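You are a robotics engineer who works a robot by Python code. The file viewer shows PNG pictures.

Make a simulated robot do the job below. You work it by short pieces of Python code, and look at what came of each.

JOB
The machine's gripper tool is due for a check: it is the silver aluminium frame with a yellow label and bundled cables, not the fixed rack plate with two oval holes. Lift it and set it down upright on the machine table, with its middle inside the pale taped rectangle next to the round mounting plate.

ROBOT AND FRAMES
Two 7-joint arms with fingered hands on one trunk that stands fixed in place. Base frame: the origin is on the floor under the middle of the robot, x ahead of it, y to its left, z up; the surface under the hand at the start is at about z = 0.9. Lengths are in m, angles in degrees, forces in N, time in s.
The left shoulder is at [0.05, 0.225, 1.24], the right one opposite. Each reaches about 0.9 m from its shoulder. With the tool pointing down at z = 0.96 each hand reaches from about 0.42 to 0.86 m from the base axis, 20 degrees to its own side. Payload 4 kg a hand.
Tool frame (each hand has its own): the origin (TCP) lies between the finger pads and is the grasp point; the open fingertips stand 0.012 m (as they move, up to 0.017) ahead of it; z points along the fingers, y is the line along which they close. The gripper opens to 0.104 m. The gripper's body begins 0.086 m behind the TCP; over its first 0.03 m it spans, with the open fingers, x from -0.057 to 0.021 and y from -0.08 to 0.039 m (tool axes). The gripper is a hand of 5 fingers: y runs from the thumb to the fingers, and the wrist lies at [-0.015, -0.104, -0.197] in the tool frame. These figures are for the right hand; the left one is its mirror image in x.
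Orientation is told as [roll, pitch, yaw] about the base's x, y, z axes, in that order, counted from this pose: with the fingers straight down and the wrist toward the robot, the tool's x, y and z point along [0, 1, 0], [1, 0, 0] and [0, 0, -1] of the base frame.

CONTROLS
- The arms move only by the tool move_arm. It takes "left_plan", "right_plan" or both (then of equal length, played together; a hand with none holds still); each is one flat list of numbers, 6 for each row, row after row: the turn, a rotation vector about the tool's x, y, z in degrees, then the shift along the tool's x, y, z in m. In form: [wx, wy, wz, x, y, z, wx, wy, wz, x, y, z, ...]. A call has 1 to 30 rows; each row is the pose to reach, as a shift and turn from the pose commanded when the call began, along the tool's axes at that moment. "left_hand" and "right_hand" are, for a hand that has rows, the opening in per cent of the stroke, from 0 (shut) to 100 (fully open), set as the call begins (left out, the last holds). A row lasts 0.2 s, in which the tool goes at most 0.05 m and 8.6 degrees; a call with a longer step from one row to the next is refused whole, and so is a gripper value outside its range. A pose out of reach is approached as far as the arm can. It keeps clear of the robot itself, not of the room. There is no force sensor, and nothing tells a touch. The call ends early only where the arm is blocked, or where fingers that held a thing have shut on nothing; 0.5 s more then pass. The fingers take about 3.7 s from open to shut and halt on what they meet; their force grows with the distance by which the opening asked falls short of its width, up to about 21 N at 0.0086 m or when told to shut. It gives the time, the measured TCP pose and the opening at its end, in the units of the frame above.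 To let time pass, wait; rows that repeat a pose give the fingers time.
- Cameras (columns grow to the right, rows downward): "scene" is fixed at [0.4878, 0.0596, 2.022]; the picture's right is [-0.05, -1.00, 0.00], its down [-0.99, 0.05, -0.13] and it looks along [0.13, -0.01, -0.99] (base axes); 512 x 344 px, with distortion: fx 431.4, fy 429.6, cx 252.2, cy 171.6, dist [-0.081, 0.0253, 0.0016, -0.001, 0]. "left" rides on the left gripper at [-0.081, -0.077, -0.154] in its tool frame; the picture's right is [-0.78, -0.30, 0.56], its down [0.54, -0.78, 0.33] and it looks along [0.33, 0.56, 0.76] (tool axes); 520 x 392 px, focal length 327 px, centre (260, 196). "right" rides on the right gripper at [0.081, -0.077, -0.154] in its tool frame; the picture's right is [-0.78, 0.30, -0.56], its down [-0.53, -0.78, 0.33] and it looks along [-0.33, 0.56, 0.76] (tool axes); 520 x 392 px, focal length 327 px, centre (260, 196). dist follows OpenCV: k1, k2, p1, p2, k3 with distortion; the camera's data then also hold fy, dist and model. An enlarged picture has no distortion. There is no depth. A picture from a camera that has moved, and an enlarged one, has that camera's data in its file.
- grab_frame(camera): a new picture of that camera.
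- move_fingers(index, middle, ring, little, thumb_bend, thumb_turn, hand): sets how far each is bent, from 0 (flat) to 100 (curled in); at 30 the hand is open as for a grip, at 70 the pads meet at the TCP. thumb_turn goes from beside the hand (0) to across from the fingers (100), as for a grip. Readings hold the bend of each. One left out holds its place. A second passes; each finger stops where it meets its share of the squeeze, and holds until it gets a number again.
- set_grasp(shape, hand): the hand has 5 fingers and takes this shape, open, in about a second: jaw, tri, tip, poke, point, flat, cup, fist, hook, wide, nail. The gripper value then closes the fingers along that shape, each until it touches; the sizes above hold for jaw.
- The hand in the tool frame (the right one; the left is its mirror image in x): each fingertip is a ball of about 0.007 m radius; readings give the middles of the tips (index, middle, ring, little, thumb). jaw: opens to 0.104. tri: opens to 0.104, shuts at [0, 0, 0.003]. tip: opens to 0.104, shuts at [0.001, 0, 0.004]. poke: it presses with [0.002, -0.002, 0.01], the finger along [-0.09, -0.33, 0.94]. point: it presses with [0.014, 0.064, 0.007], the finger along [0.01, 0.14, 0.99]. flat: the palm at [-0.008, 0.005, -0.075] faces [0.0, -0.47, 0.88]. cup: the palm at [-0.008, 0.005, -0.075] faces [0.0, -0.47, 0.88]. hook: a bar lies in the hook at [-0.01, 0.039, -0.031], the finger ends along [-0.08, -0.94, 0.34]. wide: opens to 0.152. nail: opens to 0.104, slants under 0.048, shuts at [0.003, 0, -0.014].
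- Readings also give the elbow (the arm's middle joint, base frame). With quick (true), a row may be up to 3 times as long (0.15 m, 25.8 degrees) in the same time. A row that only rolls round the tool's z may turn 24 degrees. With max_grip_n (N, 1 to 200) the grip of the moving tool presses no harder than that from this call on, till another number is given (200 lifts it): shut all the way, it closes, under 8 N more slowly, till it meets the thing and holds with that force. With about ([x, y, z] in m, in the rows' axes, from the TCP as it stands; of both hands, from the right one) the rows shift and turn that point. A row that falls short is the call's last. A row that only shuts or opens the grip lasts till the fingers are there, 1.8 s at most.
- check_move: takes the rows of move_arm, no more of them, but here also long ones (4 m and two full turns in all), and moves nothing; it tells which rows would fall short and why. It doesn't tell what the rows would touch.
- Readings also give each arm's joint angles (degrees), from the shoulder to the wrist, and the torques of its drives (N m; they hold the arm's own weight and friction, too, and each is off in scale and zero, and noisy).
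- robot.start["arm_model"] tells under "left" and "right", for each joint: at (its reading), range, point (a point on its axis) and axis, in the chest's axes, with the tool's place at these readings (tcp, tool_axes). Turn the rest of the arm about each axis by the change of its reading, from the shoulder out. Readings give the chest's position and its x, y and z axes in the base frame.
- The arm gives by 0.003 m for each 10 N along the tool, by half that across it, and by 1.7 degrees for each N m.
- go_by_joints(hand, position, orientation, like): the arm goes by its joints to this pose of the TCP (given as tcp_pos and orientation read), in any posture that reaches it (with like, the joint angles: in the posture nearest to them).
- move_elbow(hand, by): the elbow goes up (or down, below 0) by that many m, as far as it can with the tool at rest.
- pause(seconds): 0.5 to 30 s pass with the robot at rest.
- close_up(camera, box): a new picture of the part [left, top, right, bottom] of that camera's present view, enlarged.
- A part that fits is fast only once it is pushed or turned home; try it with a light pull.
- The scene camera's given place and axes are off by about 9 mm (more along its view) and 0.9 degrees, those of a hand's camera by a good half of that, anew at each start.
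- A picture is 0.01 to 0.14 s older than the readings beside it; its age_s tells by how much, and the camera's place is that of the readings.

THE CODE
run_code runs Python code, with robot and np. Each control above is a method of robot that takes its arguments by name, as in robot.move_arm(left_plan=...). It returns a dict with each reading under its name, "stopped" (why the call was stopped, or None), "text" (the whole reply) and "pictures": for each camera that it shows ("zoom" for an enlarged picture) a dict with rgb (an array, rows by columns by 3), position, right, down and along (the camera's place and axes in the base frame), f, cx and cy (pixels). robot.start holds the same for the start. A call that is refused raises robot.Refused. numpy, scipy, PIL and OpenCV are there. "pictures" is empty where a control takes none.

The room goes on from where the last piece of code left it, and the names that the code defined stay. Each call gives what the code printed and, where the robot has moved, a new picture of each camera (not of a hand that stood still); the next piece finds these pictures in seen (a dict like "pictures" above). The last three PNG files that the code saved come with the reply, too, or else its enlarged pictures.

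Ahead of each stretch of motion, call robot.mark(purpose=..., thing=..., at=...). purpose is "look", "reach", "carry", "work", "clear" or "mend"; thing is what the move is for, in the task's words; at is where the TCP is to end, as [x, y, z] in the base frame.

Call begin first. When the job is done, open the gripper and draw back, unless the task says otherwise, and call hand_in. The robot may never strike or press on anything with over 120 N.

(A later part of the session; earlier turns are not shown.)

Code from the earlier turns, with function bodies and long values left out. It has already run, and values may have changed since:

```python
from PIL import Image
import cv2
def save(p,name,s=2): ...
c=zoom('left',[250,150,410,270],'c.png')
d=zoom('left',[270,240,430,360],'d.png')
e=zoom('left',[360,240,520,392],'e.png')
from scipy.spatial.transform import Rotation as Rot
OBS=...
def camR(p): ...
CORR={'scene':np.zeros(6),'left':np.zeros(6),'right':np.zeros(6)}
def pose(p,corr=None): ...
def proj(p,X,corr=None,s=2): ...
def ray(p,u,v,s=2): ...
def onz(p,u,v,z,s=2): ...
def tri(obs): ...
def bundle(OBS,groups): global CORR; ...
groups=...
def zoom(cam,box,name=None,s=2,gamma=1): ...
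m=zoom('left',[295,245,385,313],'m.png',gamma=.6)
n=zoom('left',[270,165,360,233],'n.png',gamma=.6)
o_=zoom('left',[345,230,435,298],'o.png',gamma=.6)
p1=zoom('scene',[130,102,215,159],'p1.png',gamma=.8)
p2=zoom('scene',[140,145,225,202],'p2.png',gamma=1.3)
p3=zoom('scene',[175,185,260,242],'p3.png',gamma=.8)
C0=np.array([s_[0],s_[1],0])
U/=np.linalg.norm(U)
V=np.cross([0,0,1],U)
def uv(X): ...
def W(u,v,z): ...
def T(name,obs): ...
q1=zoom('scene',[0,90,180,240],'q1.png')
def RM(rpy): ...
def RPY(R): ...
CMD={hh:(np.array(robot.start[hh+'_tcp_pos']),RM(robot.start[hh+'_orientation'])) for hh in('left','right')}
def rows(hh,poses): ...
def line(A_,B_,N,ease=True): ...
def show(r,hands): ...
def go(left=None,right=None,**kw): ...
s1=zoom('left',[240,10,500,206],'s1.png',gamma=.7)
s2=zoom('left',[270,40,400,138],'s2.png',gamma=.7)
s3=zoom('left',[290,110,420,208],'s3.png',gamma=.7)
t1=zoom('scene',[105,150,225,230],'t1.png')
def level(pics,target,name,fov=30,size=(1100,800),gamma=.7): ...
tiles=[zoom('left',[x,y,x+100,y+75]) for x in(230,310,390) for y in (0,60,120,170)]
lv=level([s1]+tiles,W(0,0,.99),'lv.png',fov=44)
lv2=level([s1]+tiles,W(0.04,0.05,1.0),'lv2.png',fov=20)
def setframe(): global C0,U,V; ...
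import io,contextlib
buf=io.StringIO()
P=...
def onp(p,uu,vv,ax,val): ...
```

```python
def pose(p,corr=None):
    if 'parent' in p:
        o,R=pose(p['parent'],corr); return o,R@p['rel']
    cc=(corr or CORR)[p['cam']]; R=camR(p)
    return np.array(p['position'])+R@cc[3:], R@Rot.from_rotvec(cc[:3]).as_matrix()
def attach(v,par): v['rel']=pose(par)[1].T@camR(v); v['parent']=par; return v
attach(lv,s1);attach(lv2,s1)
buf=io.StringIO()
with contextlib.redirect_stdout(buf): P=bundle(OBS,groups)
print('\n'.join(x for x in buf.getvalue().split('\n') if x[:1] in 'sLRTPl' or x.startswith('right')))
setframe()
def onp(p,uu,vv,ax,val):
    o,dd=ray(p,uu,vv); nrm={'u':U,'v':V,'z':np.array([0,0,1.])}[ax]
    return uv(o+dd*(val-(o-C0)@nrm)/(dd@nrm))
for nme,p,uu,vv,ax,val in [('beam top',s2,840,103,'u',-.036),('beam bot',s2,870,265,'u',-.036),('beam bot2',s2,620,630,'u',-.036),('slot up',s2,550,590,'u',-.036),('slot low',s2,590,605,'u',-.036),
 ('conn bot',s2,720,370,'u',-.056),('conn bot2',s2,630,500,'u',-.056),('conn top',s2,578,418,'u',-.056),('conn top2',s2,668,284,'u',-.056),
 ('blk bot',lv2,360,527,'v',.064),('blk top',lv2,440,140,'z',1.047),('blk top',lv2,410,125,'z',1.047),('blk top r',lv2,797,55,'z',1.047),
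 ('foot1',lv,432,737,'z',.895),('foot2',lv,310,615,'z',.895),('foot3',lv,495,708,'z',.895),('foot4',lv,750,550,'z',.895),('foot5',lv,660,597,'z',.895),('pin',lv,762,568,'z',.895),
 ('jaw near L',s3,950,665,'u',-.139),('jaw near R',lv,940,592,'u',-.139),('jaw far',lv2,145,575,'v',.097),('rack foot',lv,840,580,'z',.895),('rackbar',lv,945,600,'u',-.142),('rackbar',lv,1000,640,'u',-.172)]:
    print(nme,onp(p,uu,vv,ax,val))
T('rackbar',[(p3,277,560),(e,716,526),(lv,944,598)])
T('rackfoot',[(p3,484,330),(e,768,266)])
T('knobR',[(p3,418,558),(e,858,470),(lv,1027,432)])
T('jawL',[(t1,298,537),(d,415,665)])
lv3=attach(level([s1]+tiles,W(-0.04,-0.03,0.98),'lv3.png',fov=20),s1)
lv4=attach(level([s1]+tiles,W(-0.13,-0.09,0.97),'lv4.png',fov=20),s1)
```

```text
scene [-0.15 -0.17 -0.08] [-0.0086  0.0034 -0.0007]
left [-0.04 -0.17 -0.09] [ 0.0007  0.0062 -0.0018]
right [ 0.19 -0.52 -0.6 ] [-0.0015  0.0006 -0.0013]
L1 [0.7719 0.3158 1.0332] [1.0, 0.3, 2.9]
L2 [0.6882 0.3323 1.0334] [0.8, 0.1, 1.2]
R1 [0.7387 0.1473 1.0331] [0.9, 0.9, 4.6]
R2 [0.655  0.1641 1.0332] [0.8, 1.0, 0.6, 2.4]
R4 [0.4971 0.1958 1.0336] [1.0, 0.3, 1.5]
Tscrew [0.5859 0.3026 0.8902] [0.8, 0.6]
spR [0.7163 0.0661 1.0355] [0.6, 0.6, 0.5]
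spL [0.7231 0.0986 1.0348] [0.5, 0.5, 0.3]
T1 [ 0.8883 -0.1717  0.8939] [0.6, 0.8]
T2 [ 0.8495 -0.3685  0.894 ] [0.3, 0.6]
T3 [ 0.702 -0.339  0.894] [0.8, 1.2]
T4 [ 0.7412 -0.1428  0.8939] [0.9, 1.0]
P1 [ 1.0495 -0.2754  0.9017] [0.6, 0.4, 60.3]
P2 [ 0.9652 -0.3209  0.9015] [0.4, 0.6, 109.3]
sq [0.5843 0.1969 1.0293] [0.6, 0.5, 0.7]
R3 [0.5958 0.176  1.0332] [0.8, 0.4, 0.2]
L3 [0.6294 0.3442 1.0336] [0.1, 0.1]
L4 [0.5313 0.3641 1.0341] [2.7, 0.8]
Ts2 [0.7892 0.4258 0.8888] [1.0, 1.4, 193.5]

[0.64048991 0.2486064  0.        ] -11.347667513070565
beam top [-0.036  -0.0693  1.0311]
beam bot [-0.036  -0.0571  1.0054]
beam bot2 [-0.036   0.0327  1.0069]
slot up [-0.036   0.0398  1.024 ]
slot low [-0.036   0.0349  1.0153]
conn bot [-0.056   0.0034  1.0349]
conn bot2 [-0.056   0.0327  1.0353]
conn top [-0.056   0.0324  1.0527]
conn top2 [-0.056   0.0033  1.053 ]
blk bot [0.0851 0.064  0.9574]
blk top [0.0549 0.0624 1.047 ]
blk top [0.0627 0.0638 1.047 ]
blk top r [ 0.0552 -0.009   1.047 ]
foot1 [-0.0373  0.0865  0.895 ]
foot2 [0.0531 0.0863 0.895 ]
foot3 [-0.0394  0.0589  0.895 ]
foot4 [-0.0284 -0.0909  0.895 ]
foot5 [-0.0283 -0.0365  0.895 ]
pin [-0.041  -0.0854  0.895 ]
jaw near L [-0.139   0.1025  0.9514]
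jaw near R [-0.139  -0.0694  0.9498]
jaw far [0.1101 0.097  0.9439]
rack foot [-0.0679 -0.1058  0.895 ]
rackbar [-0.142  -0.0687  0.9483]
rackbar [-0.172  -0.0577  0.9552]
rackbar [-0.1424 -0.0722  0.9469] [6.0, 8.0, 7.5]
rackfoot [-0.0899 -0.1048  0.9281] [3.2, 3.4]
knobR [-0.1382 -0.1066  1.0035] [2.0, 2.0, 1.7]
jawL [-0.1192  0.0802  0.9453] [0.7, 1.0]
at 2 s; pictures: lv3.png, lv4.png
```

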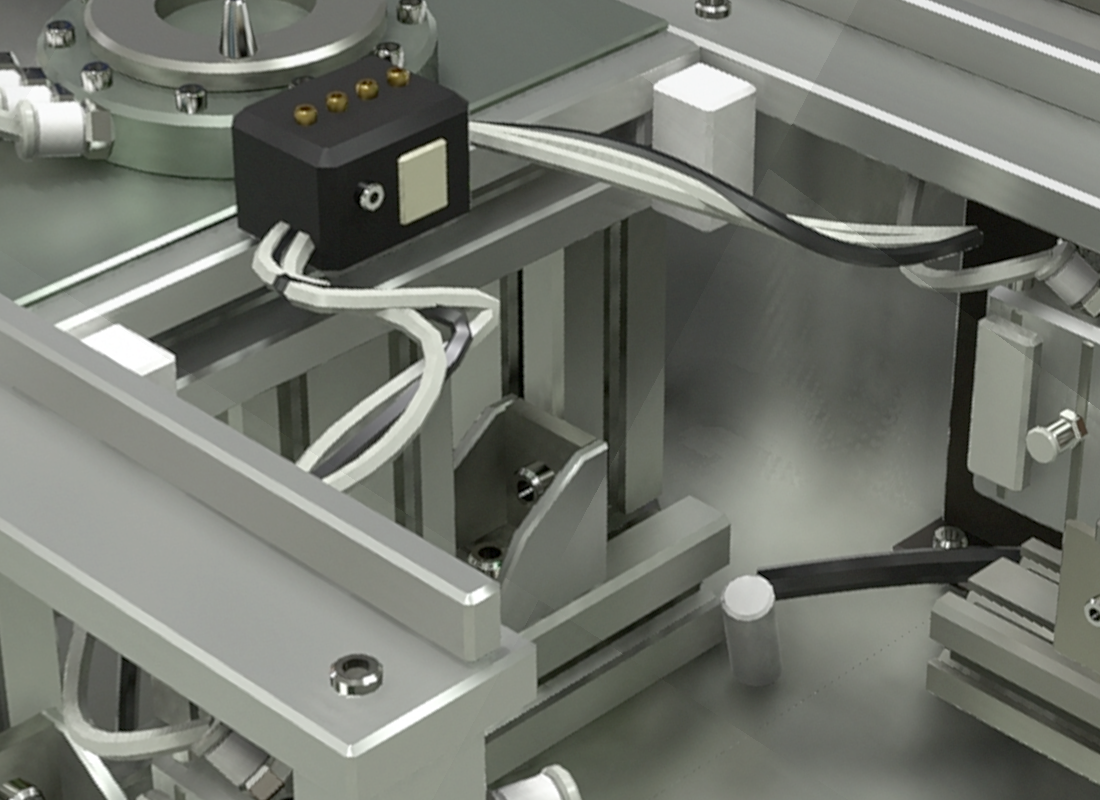

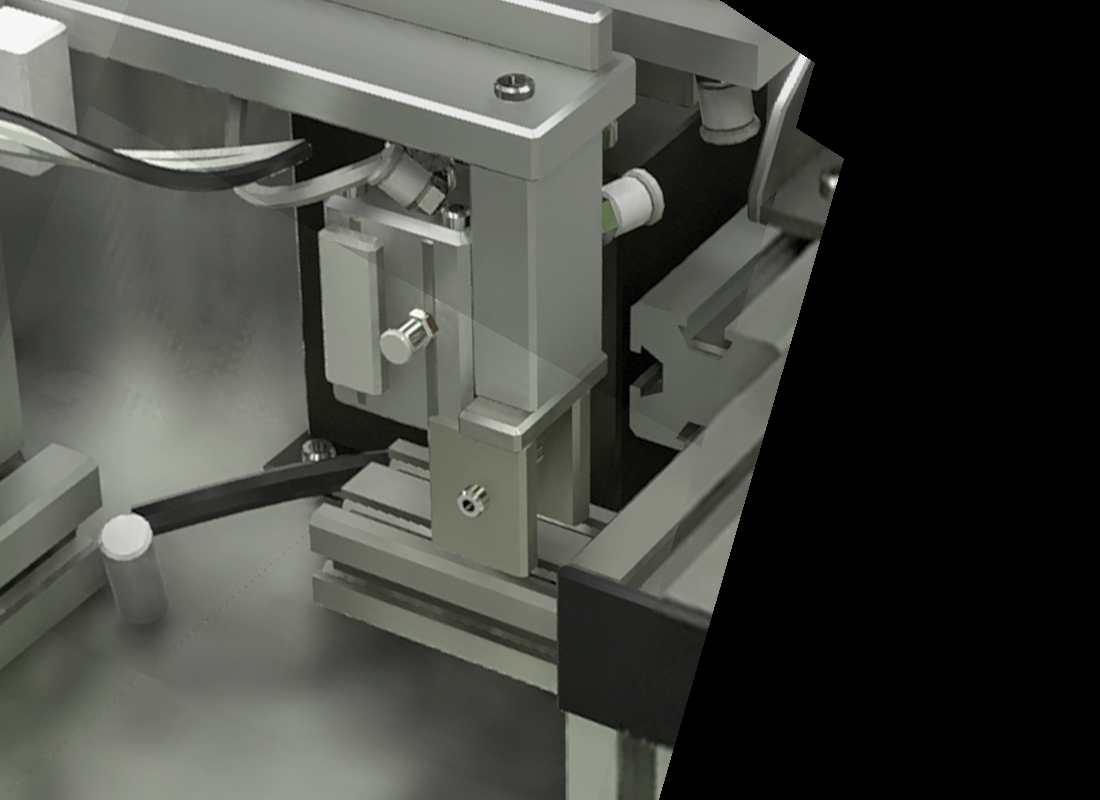

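```python
for nme in('P1','P2','Ts2'):
    OBS[nme]=OBS[nme][:2]; print(nme,proj(lv,P[nme]))
def rebundle():
    global P
    buf=io.StringIO()
    with contextlib.redirect_stdout(buf): P=bundle(OBS,groups)
    print('\n'.join(x for x in buf.getvalue().split('\n') if x[:1] in 'sLRTPlb' or x.startswith('right')))
    setframe()
rebundle()
TIPS=np.array([[0.006,0.062,0.002],[-0.011,0.062,0.003],[-0.028,0.06,0],[-0.043,0.055,-0.019],[0,-0.064,0.001]])
for rpy in([8,-8,10],[12,-8,10],[15,-8,10]):
    R=RM(rpy); pos=W(-0.043,-0.007,1.012)-R@TIPS[4]
    print(rpy,pos.round(4),uv(pos)); print([uv(pos+R@t).tolist() for t in TIPS])
    TC=np.mean([P['T%d'%q] for q in (1,2,3,4)],0); sh=TC-C0; sh[2]=0
    for dlt in([0,0,0],[0,0,.19],sh+[0,0,.19],sh):
        print(robot.check_move(right_plan=rows('right',[(pos+dlt,R)]))['text'].split('\n')[0])
```

```text
P1 [580.20636372  99.15262641]
P2 [693.30937235 107.02733   ]
Ts2 [-16.4525187  669.79074887]
scene [-0.12 -0.38 -0.07] [-0.0059  0.0031  0.0001]
left [ 0.06 -0.58 -0.09] [ 0.0023  0.0063 -0.0026]
right [ 0.13 -0.78 -0.51] [-0.0004 -0.0011 -0.0007]
L1 [0.7724 0.3163 1.0354] [0.3, 0.9, 2.2]
L2 [0.6887 0.3328 1.0354] [0.4, 0.4, 1.4]
R1 [0.739  0.1481 1.0353] [0.5, 0.7, 1.4]
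R2 [0.6555 0.1648 1.0352] [0.6, 0.7, 0.5, 0.8]
R4 [0.498  0.1962 1.0352] [1.0, 0.3, 0.8]
Tscrew [0.5862 0.3024 0.897 ] [0.4, 0.3]
spR [0.7169 0.067  1.0368] [0.9, 0.6, 0.5]
spL [0.7236 0.0995 1.0363] [0.8, 0.7, 0.3]
T1 [ 0.8896 -0.1702  0.8921] [0.4, 0.6]
T2 [ 0.8506 -0.367   0.8921] [0.1, 0.2]
T3 [ 0.7031 -0.3375  0.8921] [0.5, 0.6]
T4 [ 0.7425 -0.1413  0.8921] [0.5, 0.6]
P1 [ 1.0511 -0.2743  0.8988] [0.1, 0.2]
P2 [ 0.9666 -0.3198  0.8988] [0.2, 0.2]
blkL [0.7153 0.2961 1.0476] [1.3, 0.9]
blkR [0.7002 0.2277 1.0495] [0.2, 0.1]
sq [0.585  0.1975 1.031 ] [0.7, 0.4, 0.4]
R3 [0.5964 0.1766 1.035 ] [0.9, 0.6, 0.5]
L3 [0.6298 0.3446 1.0352] [0.7, 0.4]
L4 [0.5316 0.3645 1.0353] [0.7, 0.3]
Ts2 [0.7886 0.4257 0.8956] [0.5, 0.2]

[0.64104712 0.24910429 0.        ] -11.301455593265882
[8, -8, 10] [0.6598 0.2615 1.0219] [0.016  0.0158 1.0219]
[[0.0711, 0.044, 1.0294], [0.0776, 0.0286, 1.0261], [0.0819, 0.0118, 1.0264], [0.0815, -0.0072, 1.0422], [-0.043, -0.007, 1.012]]
every row is in reach
right hand would fall short: row 1 (row 1: the arm would meet the robot's body; short by 0.003 m and 0.0 degrees; no clear posture reaches the last pose from here; it does with the tool turned by [12.0, -8.0, 0.0] degrees about the base axes)
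right hand would fall short: row 1 (row 1: joint 7 at its end (1 is at the shoulder); short by 0.014 m and 1.0 degrees; another posture of the arm reaches the last pose)
right hand would fall short: row 1 (row 1: joint 7 at its end (1 is at the shoulder); short by 0.008 m and 0.0 degrees; another posture of the arm reaches the last pose)
[12, -8, 10] [0.6598 0.2614 1.0219] [0.016  0.0158 1.0219]
[[0.071, 0.044, 1.0298], [0.0776, 0.0289, 1.0253], [0.0821, 0.0121, 1.0245], [0.0822, -0.0078, 1.0391], [-0.043, -0.007, 1.012]]
every row is in reach
every row is in reach
right hand would fall short: row 1 (row 1: joint 7 at its end (1 is at the shoulder); short by 0.02 m and 1.0 degrees; another posture of the arm reaches the last pose)
right hand would fall short: row 1 (row 1: joint 7 at its end (1 is at the shoulder); short by 0.019 m and 1.0 degrees; another posture of the arm reaches the last pose)
[15, -8, 10] [0.6598 0.2614 1.0219] [0.016  0.0157 1.0219]
[[0.071, 0.0439, 1.0301], [0.0775, 0.0292, 1.0248], [0.0821, 0.0125, 1.023], [0.0827, -0.0081, 1.0367], [-0.043, -0.007, 1.012]]
every row is in reach
every row is in reach
right hand would fall short: row 1 (row 1: joint 7 at its end (1 is at the shoulder); short by 0.023 m and 2.0 degrees; another posture of the arm reaches the last pose)
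right hand would fall short: row 1 (row 1: joint 7 at its end (1 is at the shoulder); short by 0.025 m and 2.0 degrees; another posture of the arm reaches the last pose)
at 2 s; pictures: scene
```

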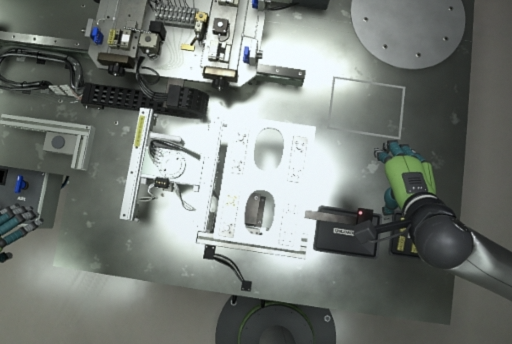

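```python
AM=robot.start['arm_model']['right']; CH=np.array([0,0,1.24])
def fk(q,full=False):
    R=np.eye(3);t=np.zeros(3);pts=[];axs=[]
    for ii in range(7):
        ax=np.array(AM['axis'][ii]);ax=ax/np.linalg.norm(ax);pt=np.array(AM['point'][ii]); pts.append(R@pt+t+CH);axs.append(R@ax)
        Ri=Rot.from_rotvec(ax*np.radians(q[ii]-AM['at'][ii])).as_matrix()
        t=R@(pt-Ri@pt)+t;R=R@Ri
    o=(R@np.array(AM['tcp'])+t+CH,R@np.array(AM['tool_axes']).T)
    return o+(pts,axs) if full else o
print(fk(AM['at']))
def Rz(a_): return Rot.from_euler('z',a_,degrees=True).as_matrix()
for rpy in([12,-8,10],[12,-4,10],[12,0,10]):
  for dy in(0,-10,-20,-30):
    R=RM(rpy); pos=W(-0.043,-0.007,1.012)-R@TIPS[4]
    tc=TC*[1,1,0]-0.005*U
    pg=tc+Rz(dy)@(pos-C0); Rg=Rz(dy)@R; up=np.array([0,0,.19])
    print(rpy,dy,robot.check_move(right_plan=rows('right',[(pos+up/2,R),(pos,R),(pos+up,R),(pg+up,Rg),(pg,Rg)]))['text'].split('\n')[0])
```

```text
(array([ 0.5568, -0.1732,  1.2396]), array([[ 1.2e-03,  1.0e+00, -2.0e-04],
       [ 1.0e+00, -1.2e-03,  7.0e-04],
       [ 7.0e-04, -2.0e-04, -1.0e+00]]))
[12, -8, 10] 0 right hand would fall short: row 4, 5 (row 4: joint 7 at its end (1 is at the shoulder); short by 0.029 m and 0.0 degrees; another posture of the arm reaches the last pose)
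[12, -8, 10] -10 every row is in reach
[12, -8, 10] -20 every row is in reach
[12, -8, 10] -30 every row is in reach
[12, -4, 10] 0 right hand would fall short: row 3, 4, 5 (row 3: the arm would meet the robot's body; short by 0.018 m and 0.0 degrees; another posture of the arm reaches the last pose)
[12, -4, 10] -10 right hand would fall short: row 3 (row 3: the arm would meet the robot's body; short by 0.018 m and 0.0 degrees; another posture of the arm reaches the last pose)
[12, -4, 10] -20 right hand would fall short: row 3 (row 3: the arm would meet the robot's body; short by 0.018 m and 0.0 degrees; another posture of the arm reaches the last pose)
[12, -4, 10] -30 right hand would fall short: row 3 (row 3: the arm would meet the robot's body; short by 0.018 m and 0.0 degrees; another posture of the arm reaches the last pose)
[12, 0, 10] 0 right hand would fall short: row 3, 4, 5 (row 3: the arm would meet the robot's body; short by 0.084 m and 0.0 degrees; another posture of the arm reaches the last pose)
[12, 0, 10] -10 right hand would fall short: row 3, 4 (row 3: the arm would meet the robot's body; short by 0.084 m and 0.0 degrees; another posture of the arm reaches the last pose)
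[12, 0, 10] -20 right hand would fall short: row 3 (row 3: the arm would meet the robot's body; short by 0.084 m and 0.0 degrees; another posture of the arm reaches the last pose)
[12, 0, 10] -30 right hand would fall short: row 3 (row 3: the arm would meet the robot's body; short by 0.084 m and 0.0 degrees; another posture of the arm reaches the last pose)
at 2 s; pictures: scene
```

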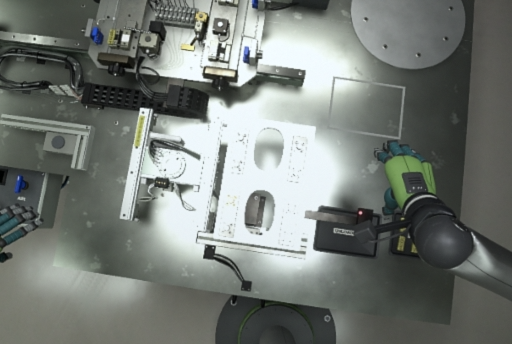

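```python
from scipy.interpolate import CubicSpline
def bez(ctrl,RA,RB,N,ease=.5,rend=1.0):
    ctrl=np.array(ctrl,float); ts=np.linspace(0,1,400); from math import comb
    nn=len(ctrl)-1; pts=sum(comb(nn,q)*((1-ts)**(nn-q)*ts**q)[:,None]*ctrl[q] for q in range(nn+1))
    sl=np.r_[0,np.cumsum(np.linalg.norm(np.diff(pts,axis=0),axis=1))]; sl/=sl[-1]
    rv=Rot.from_matrix(RA.T@RB).as_rotvec(); out=[]
    for q in range(1,N+1):
        t=q/N; t=(1-ease)*t+ease*(3*t*t-2*t**3)
        out.append((np.array([np.interp(t,sl,pts[:,w]) for w in range(3)]),RA@Rot.from_rotvec(rv*min(1,t/rend)).as_matrix()))
    return out
RG=RM([12,-9,10]); pG=W(0.016,0.015,1.02); pre=pG+[0,0,.075]
robot.mark(purpose='reach',thing='gripper tool',at=[float(x) for x in pG])
r=robot.set_grasp(shape='wide',hand='right'); show(r,['right'])
path=bez([CMD['right'][0],pre+[0,-0.03,.12],pre],CMD['right'][1],RG,14)
chk=robot.check_move(right_plan=rows('right',path))['text']; print(chk)
if chk.startswith('every'): r=go(right=path,right_hand=90)
```

```text
t 3.4 stopped None
right tcp_pos [0.5574, -0.1743, 1.2395]
right orientation [0.0, 0.0, -0.2]
right grip_width 0.1502
right bend [15.0, 17.0, 14.0, 2.0, 0.0, 100.0]
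right fingertips [[0.0061, 0.0815, -0.0134], [-0.0103, 0.0811, -0.012], [-0.0284, 0.0823, -0.0163], [-0.0449, 0.0756, -0.0343], [0.0, -0.0824, -0.0141]]
right joint angles [110.8, 45.2, -83.1, 104.2, -102.2, 88.3, -121.4]
right joint torques [15.59, -1.43, 8.93, 0.2, -0.38, -0.6, 0.07]
right elbow [0.2941, -0.4575, 1.3339]
every row is in reach
right fingertips at the last pose, as now bent (base frame): [[0.735, 0.279, 1.122], [0.738, 0.263, 1.118], [0.742, 0.246, 1.118], [0.737, 0.224, 1.132], [0.576, 0.244, 1.096]]
t 6.7 stopped None
right tcp_pos [0.6559, 0.2622, 1.095]
right orientation [12.2, -8.9, 10.1]
right grip_width 0.1373
right bend [20.0, 21.0, 19.0, 8.0, 0.0, 100.0]
right fingertips [[0.0056, 0.0746, -0.0075], [-0.0111, 0.0766, -0.007], [-0.0275, 0.0761, -0.0105], [-0.0438, 0.0721, -0.0313], [-0.0011, -0.0761, -0.0084]]
right joint angles [93.8, -16.1, -91.4, 49.3, -121.5, 57.2, -110.8]
right joint torques [20.01, 1.89, 7.41, 1.79, -0.4, -0.64, 0.05]
right elbow [0.3815, -0.108, 1.261]
at 7 s; pictures: scene, right
```

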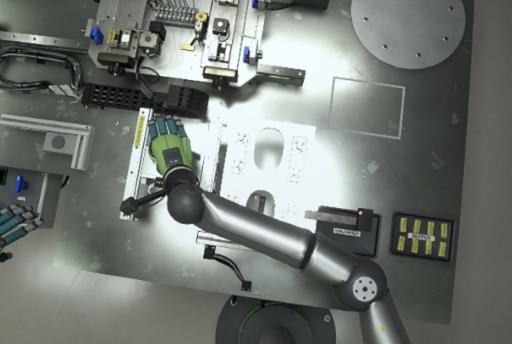

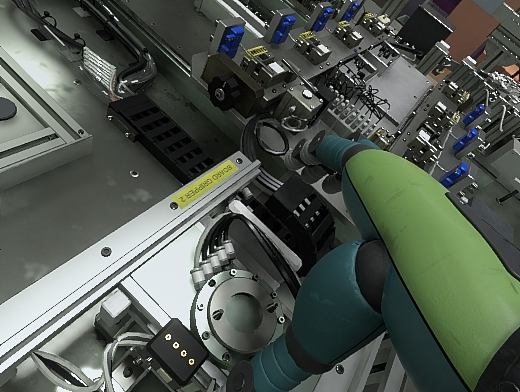

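```python
rpre=r
u1=zoom('right',[80,140,330,392],'u1.png',gamma=.8)
lf=robot.grab_frame(camera='left')['pictures']['left']; lf['cam']='left'
def side(name,target,fov=40):
    base=zoom('left',[130,0,520,294])
    tl=[zoom('left',[x,y,x+110,y+83]) for x in(200,300,400) for y in (0,70,140)]
    return attach(level([base]+tl,target,name,fov=fov),base)
lv5=side('lv5.png',W(0,0,1.06),36)
u2=zoom('right',[190,180,320,278],'u2.png',gamma=.7)
```

```text
at 7 s; pictures: u1.png, lv5.png, u2.png
```

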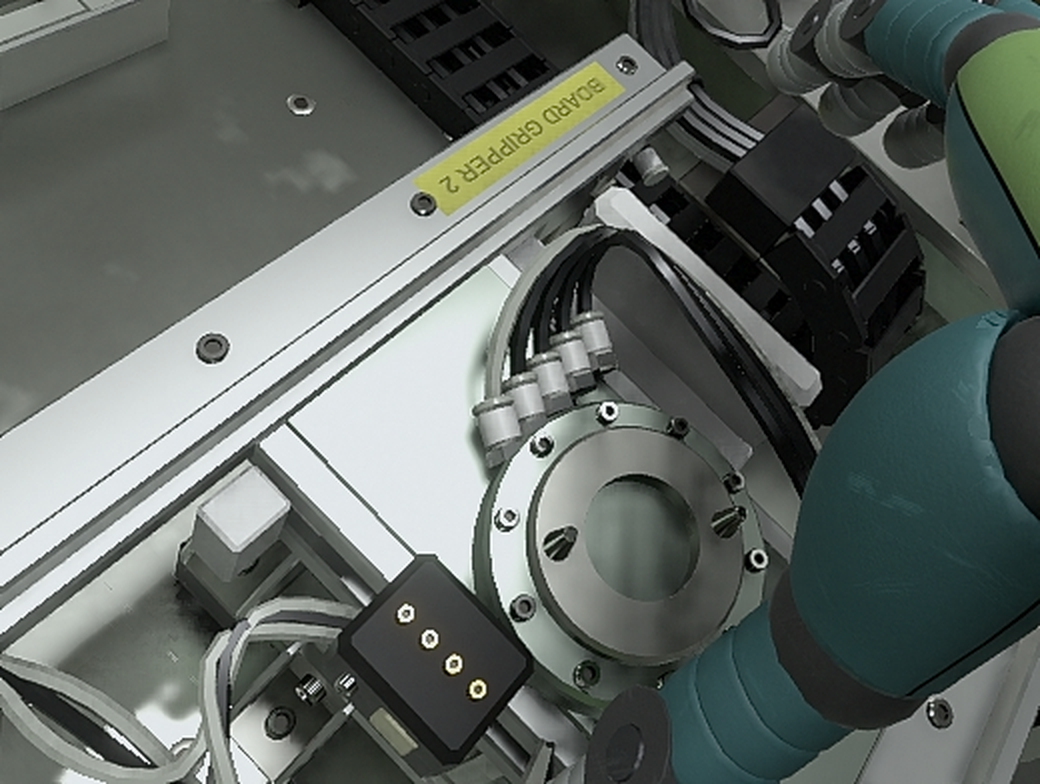

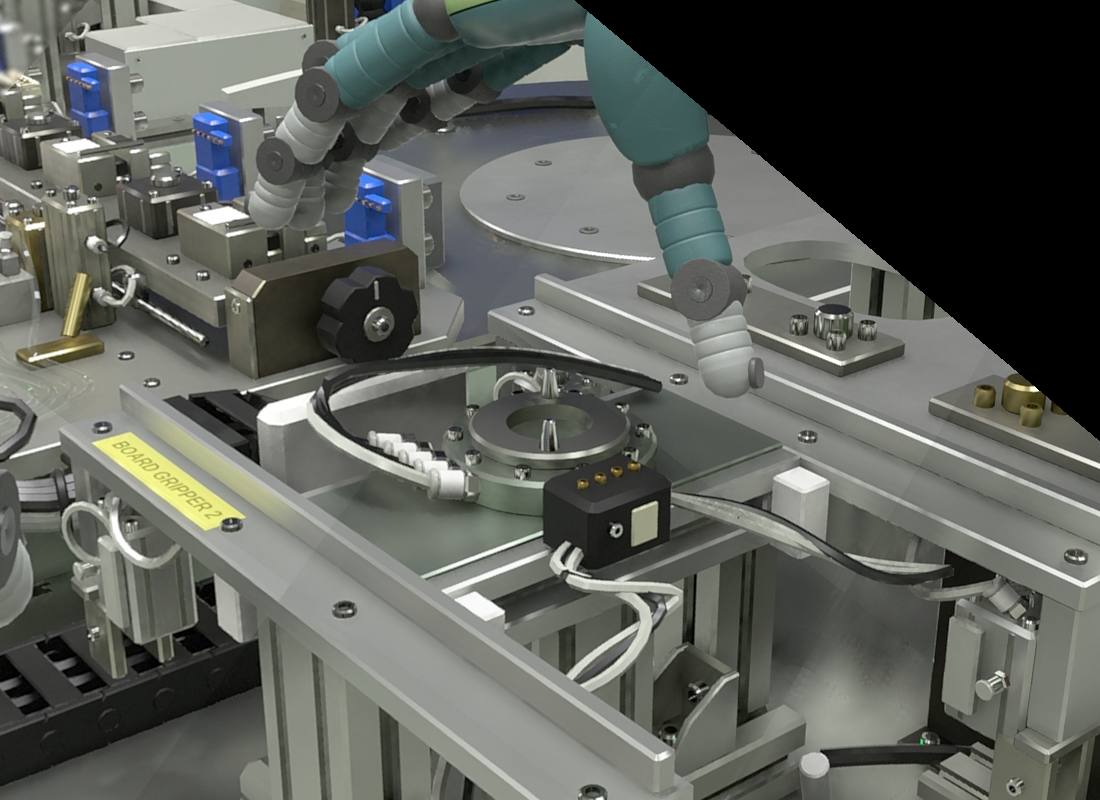

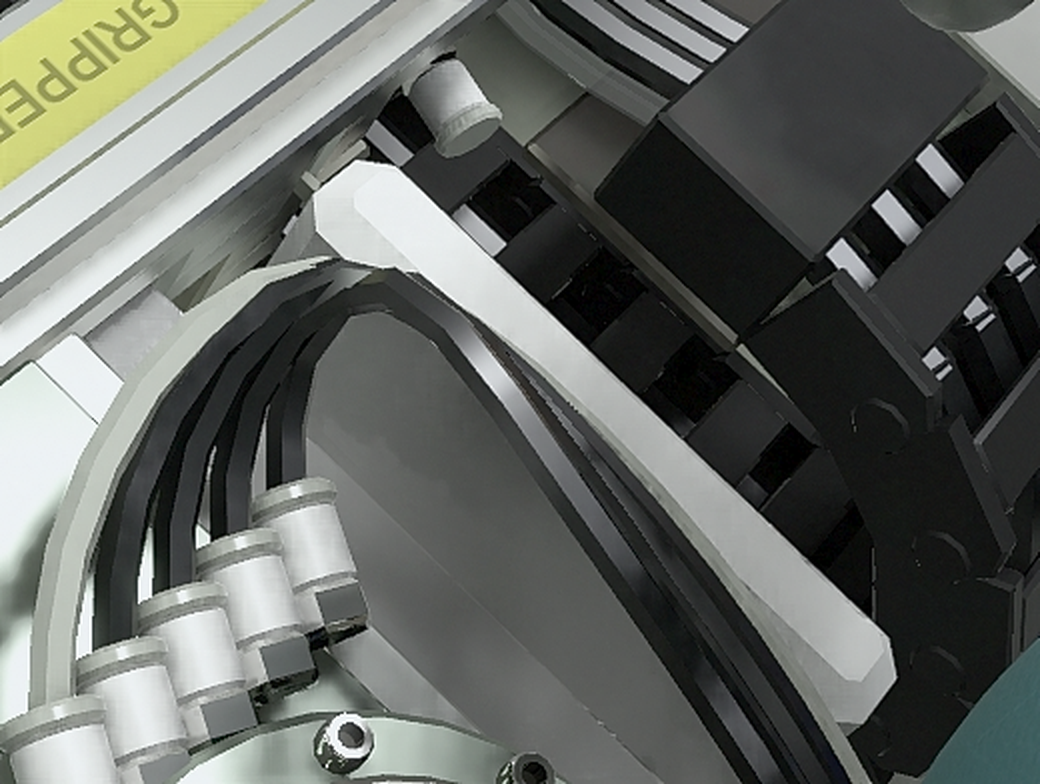

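```python
for nme,xy in dict(L1=(626,64),L2=(423,202),L3=(212,346),G1=(405,613),G4=(477,689),F1=(735,482),F2=(757,560),F8=(679,426),F9=(608,411),F7=(508,517),F6=(522,607),F5=(586,674),R2=(939,712),Ts2=(301,103)).items():
    print(nme,proj(u1,P[nme]).round(0),xy); OBS[nme].append((u1,)+xy)
rebundle()
def tipsW(r,hh='right'):
    return np.array(r[hh+'_tcp_pos'])+np.array(r[hh+'_fingertips'])@RM(r[hh+'_orientation']).T
tw=tipsW(rpre); print([uv(t).tolist() for t in tw]); print(proj(lv5,tw))
T('blk TL far',[(u2,395,168),(p1,258,380),(n,215,410)])
T('blk TR far',[(u2,884,640),(p1,600,432),(n,706,203)])
T('blk TR near',[(u2,848,680),(p1,595,464),(n,716,248)])
T('joint box',[(u1,751,451),(p1,630,515)])
T('beam nearL',[(u1,258,443),(t1,311,231),(m,72,335)])
T('plate nearL',[(u1,289,421),(t1,313,206),(m,52,275)])
for xy in[(530,670),(455,762),(338,645),(425,555)]: print('conn',onp(u1,*xy,'z',1.053))
```

```text
L1 [621.  66.] (626, 64)
L2 [415. 207.] (423, 202)
L3 [201. 353.] (212, 346)
G1 [391. 620.] (405, 613)
G4 [463. 697.] (477, 689)
F1 [728. 487.] (735, 482)
F2 [750. 565.] (757, 560)
F8 [672. 432.] (679, 426)
F9 [600. 418.] (608, 411)
F7 [498. 523.] (508, 517)
F6 [513. 615.] (522, 607)
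F5 [578. 681.] (586, 674)
R2 [933. 717.] (939, 712)
Ts2 [296. 105.] (301, 103)
scene [-0.09 -0.37  0.11] [-0.008   0.0042  0.0012]
left [ 0.2  -0.56  0.06] [ 0.0011  0.0077 -0.0017]
right [ 0.14 -0.58 -0.35] [-0.0038 -0.0011 -0.0017]
L1 [0.7725 0.3173 1.0359] [0.5, 1.0, 2.3, 0.2]
L2 [0.6891 0.3341 1.036 ] [0.2, 0.0, 1.9, 1.0]
R1 [0.7386 0.1494 1.0358] [0.6, 0.6, 1.3]
R2 [0.6552 0.1664 1.0356] [0.5, 0.8, 0.7, 0.4, 1.2]
R4 [0.4982 0.1983 1.0355] [1.0, 0.4, 1.3]
Tscrew [0.5867 0.3041 0.8976] [0.5, 0.4]
spR [0.7164 0.0685 1.0369] [0.8, 0.5, 0.4]
spL [0.7232 0.1009 1.0363] [0.8, 0.9, 0.4]
T1 [ 0.8875 -0.1686  0.8944] [0.6, 0.9]
T2 [ 0.848  -0.3646  0.8944] [0.2, 0.3]
T3 [ 0.701  -0.3347  0.8944] [0.7, 1.0]
T4 [ 0.7409 -0.1394  0.8944] [0.8, 0.9]
P1 [ 1.048  -0.2728  0.9016] [0.1, 0.1]
P2 [ 0.9635 -0.3178  0.9015] [0.2, 0.3]
blkL [0.7155 0.2974 1.048 ] [1.4, 0.9]
blkR [0.7003 0.2291 1.0497] [0.2, 0.1]
sq [0.5851 0.1993 1.0313] [0.7, 0.3, 0.3]
R3 [0.5964 0.1784 1.0353] [0.9, 0.7, 0.8]
L3 [0.6303 0.346  1.0358] [0.6, 1.5, 1.2]
L4 [0.5322 0.3661 1.0357] [0.4, 0.2]
Ts2 [0.7891 0.4264 0.8967] [0.3, 0.4, 0.4]

[0.64133224 0.25071396 0.        ] -11.496721204132843
[[0.0779, 0.0444, 1.115], [0.0862, 0.0303, 1.1113], [0.092, 0.0145, 1.1112], [0.0933, -0.0068, 1.1272], [-0.058, -0.0166, 1.0911]]
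[[271.14232422 188.7667495 ]
 [298.5033737  186.32001397]
 [332.57556115 174.09472697]
 [384.74508142 113.17415228]
 [731.94103454 346.10539471]]
blk TL far [0.065  0.0582 1.052 ] [2.9, 1.5, 3.5]
blk TR far [ 0.0645 -0.0085  1.052 ] [1.8, 0.7, 2.4]
blk TR near [ 0.0585 -0.0082  1.0515] [1.0, 1.6, 1.9]
joint box [ 0.0544 -0.0113  1.0231] [0.5, 0.7]
beam nearL [-0.0363  0.0687  1.0351] [3.1, 1.9, 1.5]
plate nearL [-0.03    0.0681  1.0385] [0.7, 0.5, 1.5]
conn [-3.470e-02  5.000e-04  1.053e+00]
conn [-5.400e-02  6.000e-04  1.053e+00]
conn [-0.0548  0.0286  1.053 ]
conn [-0.034   0.0289  1.053 ]
at 7 s; pictures: none, as the robot has not moved
```

```python
def overlay(p,pts,name,rad=.007,s=2):
    im=cv2.resize(p['rgb'],None,fx=s,fy=s,interpolation=cv2.INTER_CUBIC) if 'parent' not in p else p['rgb'].copy()
    im=(255*(im/255.)**.7).astype(np.uint8)
    o,R=pose(p)
    for X in pts:
        dd=(X-o)/np.linalg.norm(X-o); e1=np.cross(dd,[0,0,1]);e1/=np.linalg.norm(e1);e2=np.cross(dd,e1); th=np.linspace(0,2*np.pi,40)
        q=proj(p,X+rad*(np.cos(th)[:,None]*e1+np.sin(th)[:,None]*e2)); cv2.polylines(im,[q.round().astype(np.int32)],True,(255,0,0),1)
    Image.fromarray(im).save(name)
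w1=zoom('right',[260,120,370,203]); overlay(w1,tw,'w1.png')
w2=zoom('left',[180,130,290,213]); overlay(w2,tipsW(rpre,'left'),'w2.png')
w3=zoom('left',[250,309,360,392]); overlay(w3,tipsW(rpre,'left'),'w3.png')
print(rpre['left_tcp_pos'],rpre['left_orientation'],s1['position'],w2['position'],s1['along'],w2['along'])
print(proj(lv5,P['L3']),proj(lv5,P['R3']))
```

```text
[0.4906, 0.5495, 1.1407] [-0.1, -20.0, -49.6] [0.3482 0.5952 1.26  ] [0.3479 0.5932 1.2608] [ 0.76   -0.3839 -0.5244] [ 0.7604 -0.3805 -0.5262]
[342.19700918 611.24191314] [807.24774311 440.01218365]
at 7 s; pictures: w1.png, w2.png, w3.png
```

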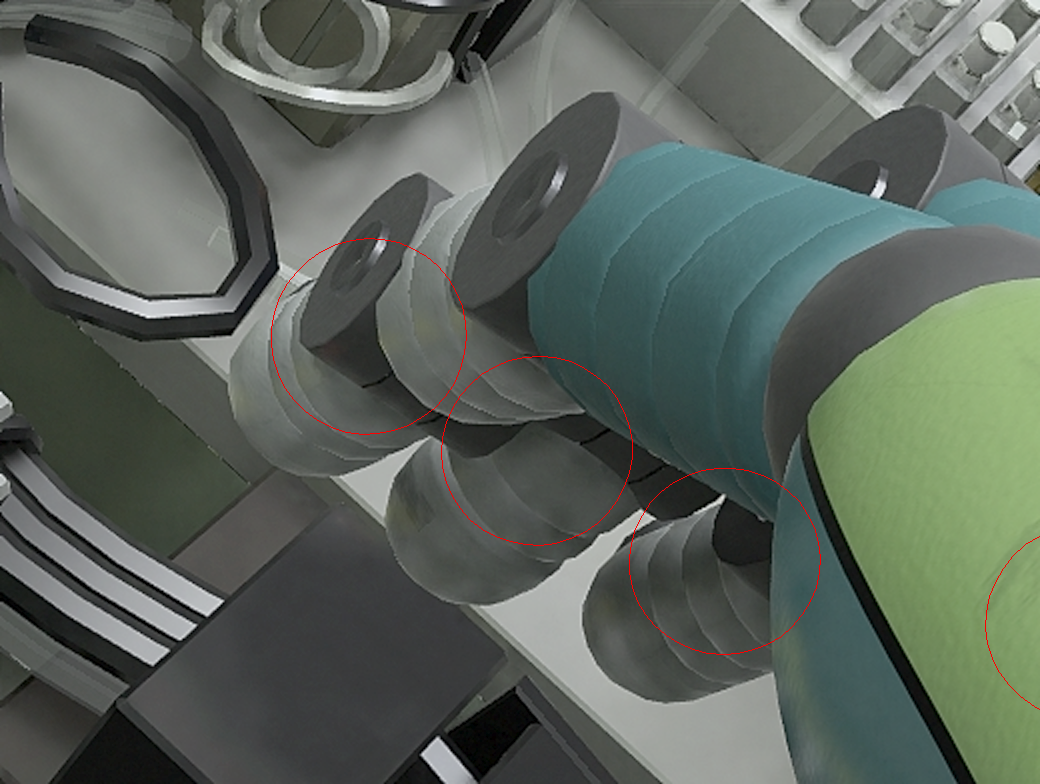

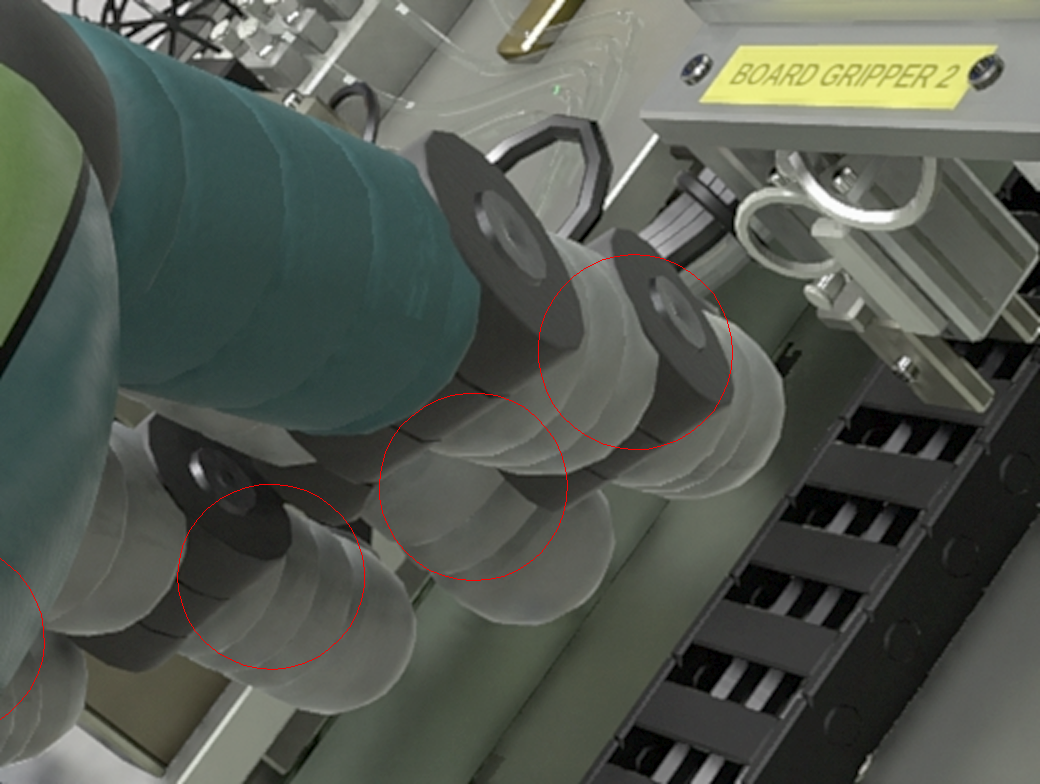

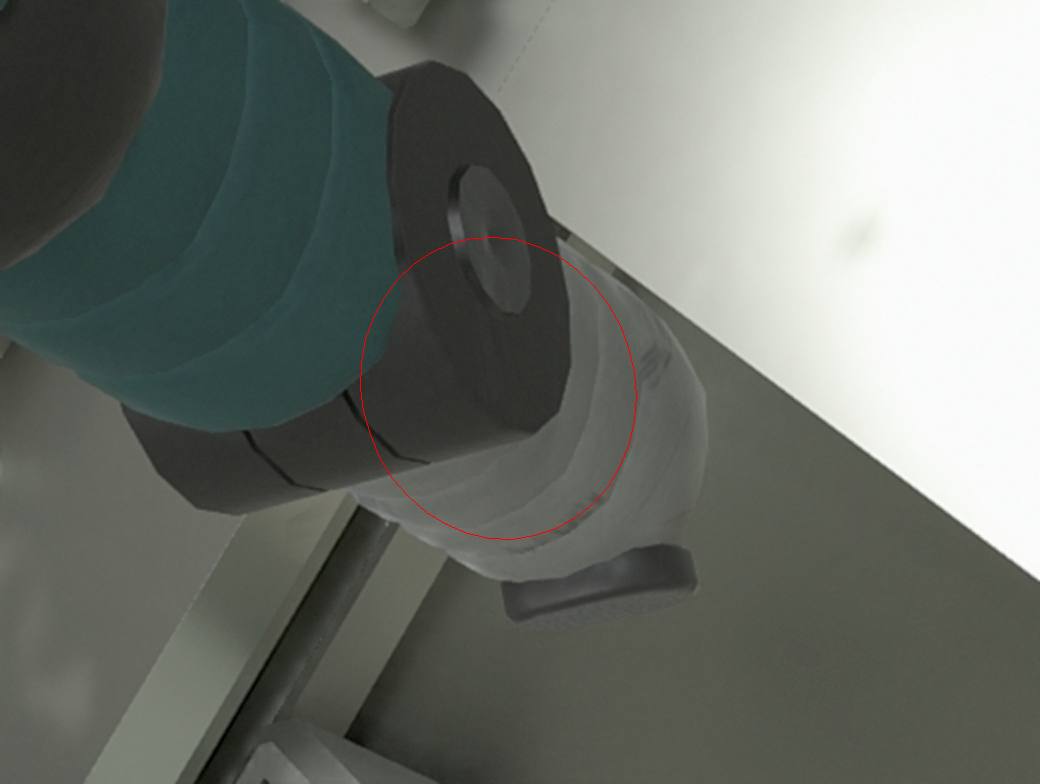

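```python
TC=np.mean([P['T%d'%q] for q in (1,2,3,4)],0); print(TC,uv(TC))
TIPS=np.array([[0.006,0.062,0.001],[-0.011,0.057,0.004],[-0.028,0.051,0.002],[-0.043,0.05,-0.017],[0,-0.062,0.001]])
for rpy in([12,-9,10],[13,-9,7],[14,-9,7],[14,-10,7]):
  R=RM(rpy); pos=W(-0.045,-0.009,1.020)-R@TIPS[4]
  print(rpy,uv(pos),[uv(pos+R@t).tolist() for t in TIPS]); print(' open',[uv(pos+R@t).tolist() for t in np.array(rpre['right_fingertips'])])
  for dy in(0,-6,-12):
    tc=TC*[1,1,0]-0.01*U-0.01*V
    pg=tc+Rz(dy)@(pos-C0); Rg=Rz(dy)@R; up=np.array([0,0,.20])
    print(' ',dy,robot.check_move(right_plan=rows('right',[(pos,R),(pos+up,R),(pg+up,Rg),(pg,Rg)]))['text'].split('\n')[0])
```

```text
[ 0.7943382  -0.25180891  0.89438843] [ 0.2501 -0.4619  0.8944]
[12, -9, 10] [0.0119 0.0132 1.0307] [[0.0666, 0.0413, 1.0406], [0.0688, 0.0249, 1.0335], [0.0698, 0.007, 1.031], [0.0734, -0.0116, 1.0461], [-0.045, -0.009, 1.02]]
 open [[0.0778, 0.0433, 1.0507], [0.0862, 0.0292, 1.0471], [0.0918, 0.0134, 1.0471], [0.0931, -0.0079, 1.0632], [-0.0582, -0.0174, 1.0266]]
  0 right hand would fall short: row 3, 4 (row 3: joint 7 at its end (1 is at the shoulder); short by 0.021 m and 0.0 degrees; another posture of the arm reaches the last pose)
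  -6 every row is in reach
  -12 every row is in reach
[13, -9, 7] [0.013  0.0102 1.0307] [[0.0691, 0.0353, 1.0407], [0.0705, 0.019, 1.0333], [0.0705, 0.0011, 1.0305], [0.0733, -0.0179, 1.0453], [-0.045, -0.009, 1.02]]
 open [[0.0804, 0.0367, 1.0508], [0.088, 0.0222, 1.0469], [0.0929, 0.0062, 1.0466], [0.0932, -0.0154, 1.0623], [-0.0585, -0.0169, 1.0266]]
  0 every row is in reach
  -6 every row is in reach
  -12 every row is in reach
[14, -9, 7] [0.013  0.0101 1.0307] [[0.0691, 0.0353, 1.0408], [0.0704, 0.0191, 1.0331], [0.0705, 0.0013, 1.03], [0.0735, -0.018, 1.0445], [-0.045, -0.009, 1.02]]
 open [[0.0805, 0.0365, 1.0509], [0.0881, 0.0221, 1.0467], [0.093, 0.0061, 1.0461], [0.0935, -0.0157, 1.0615], [-0.0585, -0.017, 1.0265]]
  0 every row is in reach
  -6 every row is in reach
  -12 every row is in reach
[14, -10, 7] [0.0128 0.0101 1.0317] [[0.0687, 0.0352, 1.043], [0.0702, 0.0191, 1.0352], [0.0704, 0.0012, 1.032], [0.0731, -0.0181, 1.0464], [-0.045, -0.009, 1.02]]
 open [[0.0799, 0.0364, 1.0532], [0.0876, 0.022, 1.0491], [0.0926, 0.006, 1.0484], [0.0928, -0.016, 1.0637], [-0.0586, -0.0171, 1.0263]]
  0 every row is in reach
  -6 every row is in reach
  -12 every row is in reach
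at 7 s; pictures: scene
```

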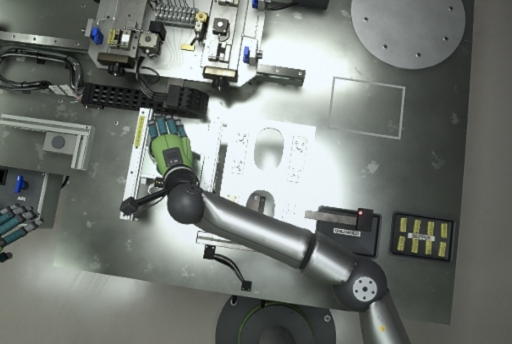

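```python
RG=RM([13,-9,7.5]); pG=W(0.013,0.0115,1.029)
robot.mark(purpose='reach',thing='gripper tool',at=[float(x) for x in pG])
r=go(right=line(CMD['right'],(pG,RG),6),right_hand=86)
print([uv(t).tolist() for t in tipsW(r)], pG)
lv6=side('lv6.png',W(0,0,1.04),30)
```

```text
t 8.3 stopped None
right tcp_pos [0.6526, 0.262, 1.0341]
right orientation [12.9, -8.3, 7.3]
right grip_width 0.1311
right bend [21.0, 22.0, 21.0, 13.0, 0.0, 100.0]
right fingertips [[0.0057, 0.0745, -0.0065], [-0.0109, 0.0734, -0.0043], [-0.0269, 0.0733, -0.008], [-0.0428, 0.0694, -0.0292], [0.0041, -0.0736, -0.0078]]
right joint angles [88.8, -16.6, -95.5, 49.4, -126.3, 54.9, -103.7]
right joint torques [14.74, 2.11, 3.92, 0.99, -0.13, 0.79, -0.66]
right elbow [0.3794, -0.1072, 1.2309]

[[0.0762, 0.0406, 1.0524], [0.081, 0.0257, 1.0464], [0.0862, 0.0101, 1.0465], [0.0868, -0.0111, 1.0628], [-0.062, -0.0084, 1.0319]] [0.65636349 0.25939217 1.029     ]
at 8 s; pictures: scene, right, lv6.png
```

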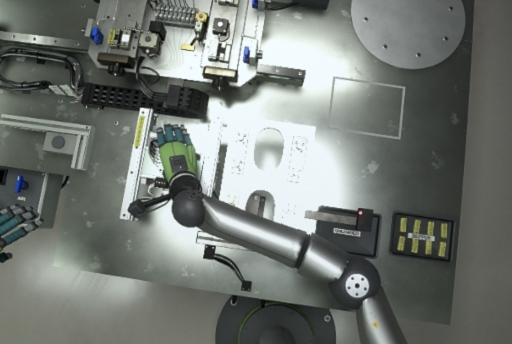

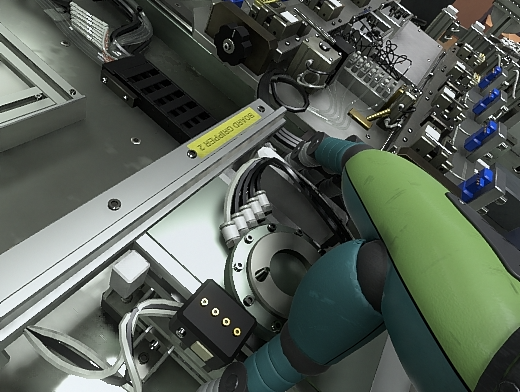

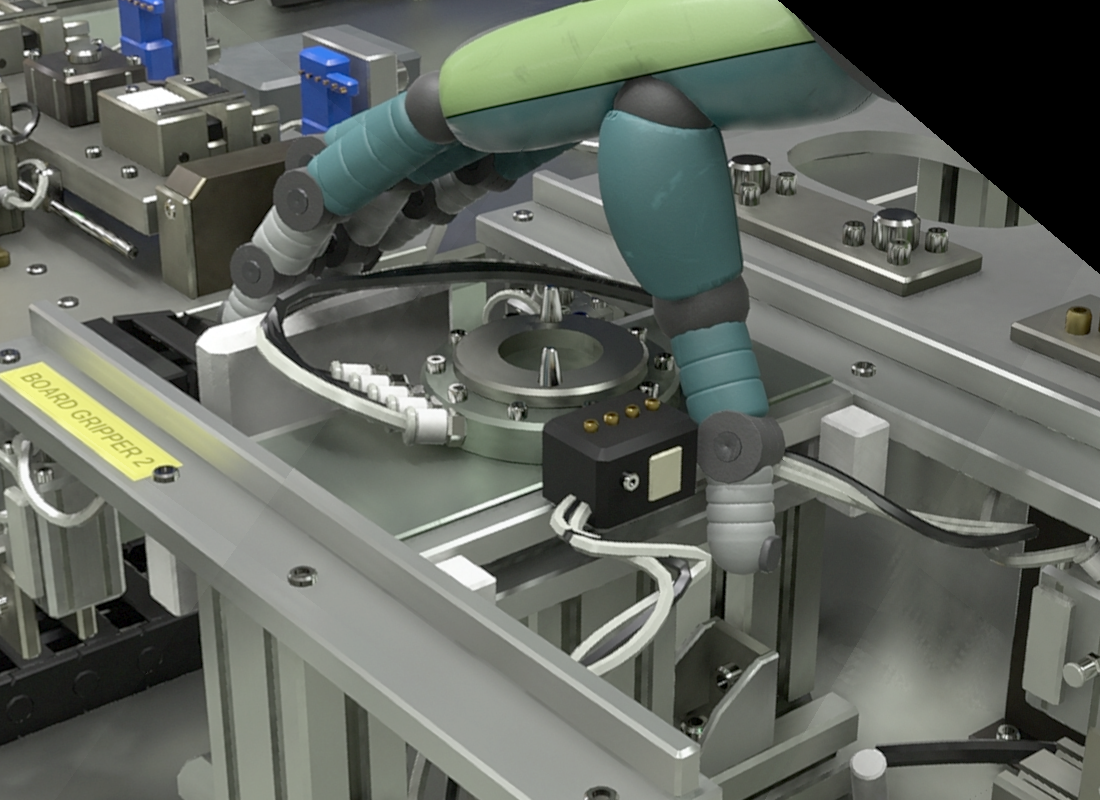

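```python
rg1=r
x1=zoom('right',[150,280,300,392],'x1.png',gamma=.7)
lv7=side('lv7.png',W(-0.05,-0.01,1.035),13)
x2=zoom('right',[230,110,380,222],'x2.png',gamma=.7)
for nme in('L2','L3','R1','R3','G1'): print(nme,proj(lv6,P[nme]).round(0))
def wrench(r,r0,at):
    _,_,pts,axs=fk(r['right_joint angles'],True); dt=np.array(r['right_joint torques'])-r0['right_joint torques']
    J=np.array([np.cross(ax,at-pt) for ax,pt in zip(axs,pts)]); w=np.array([1,1,1,1.5,5,5,5])
    F=np.linalg.lstsq(J*w[:,None],-dt*w,rcond=None)[0]; return np.array([F@U,F@V,F[2]]).round(1),(J@F+dt).round(2)
for at in [(-.05,-.015,1.04),(0.06,0,1.06),(0,0,1.06)]: print(at,wrench(r,rpre,W(*at)))
# cable path
for xy in [(600,278),(620,350),(640,410),(660,445),(720,490),(775,515)]:
    print([ (onp(t1,*xy,'z',zz).tolist(),proj(lv3,onz(t1,*xy,zz)).round(0).tolist()) for zz in (1.02,1.04)])
```

```text
L2 [163. 476.]
L3 [300. 579.]
R1 [522. 218.]
R3 [863. 373.]
G1 [589. 427.]
(-0.05, -0.015, 1.04) (array([1.3, 5.5, 9.2]), array([ 0.16, -1.54,  0.06, -0.8 , -0.01,  0.06, -0.11]))
(0.06, 0, 1.06) (array([-1.2,  2.9,  6.7]), array([-1.05, -2.13, -1.25,  0.19, -0.39,  0.23, -0.82]))
(0, 0, 1.06) (array([-0.2,  4. ,  8.6]), array([-0.06, -1.92, -0.41, -0.23, -0.24,  0.08, -0.49]))
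[([-0.0365, -0.0091, 1.02], [442.0, 239.0]), ([-0.0381, -0.0132, 1.04], [465.0, 120.0])]
[([-0.0554, -0.018, 1.02], [565.0, 260.0]), ([-0.0566, -0.0219, 1.04], [588.0, 140.0])]
[([-0.0709, -0.0263, 1.02], [674.0, 275.0]), ([-0.0719, -0.0299, 1.04], [697.0, 154.0])]
[([-0.0796, -0.0333, 1.02], [746.0, 278.0]), ([-0.0804, -0.0369, 1.04], [769.0, 157.0])]
[([-0.0894, -0.0517, 1.02], [871.0, 259.0]), ([-0.09, -0.0549, 1.04], [893.0, 139.0])]
[([-0.0939, -0.0678, 1.02], [959.0, 234.0]), ([-0.0944, -0.0706, 1.04], [980.0, 116.0])]
at 8 s; pictures: x1.png, lv7.png, x2.png
```

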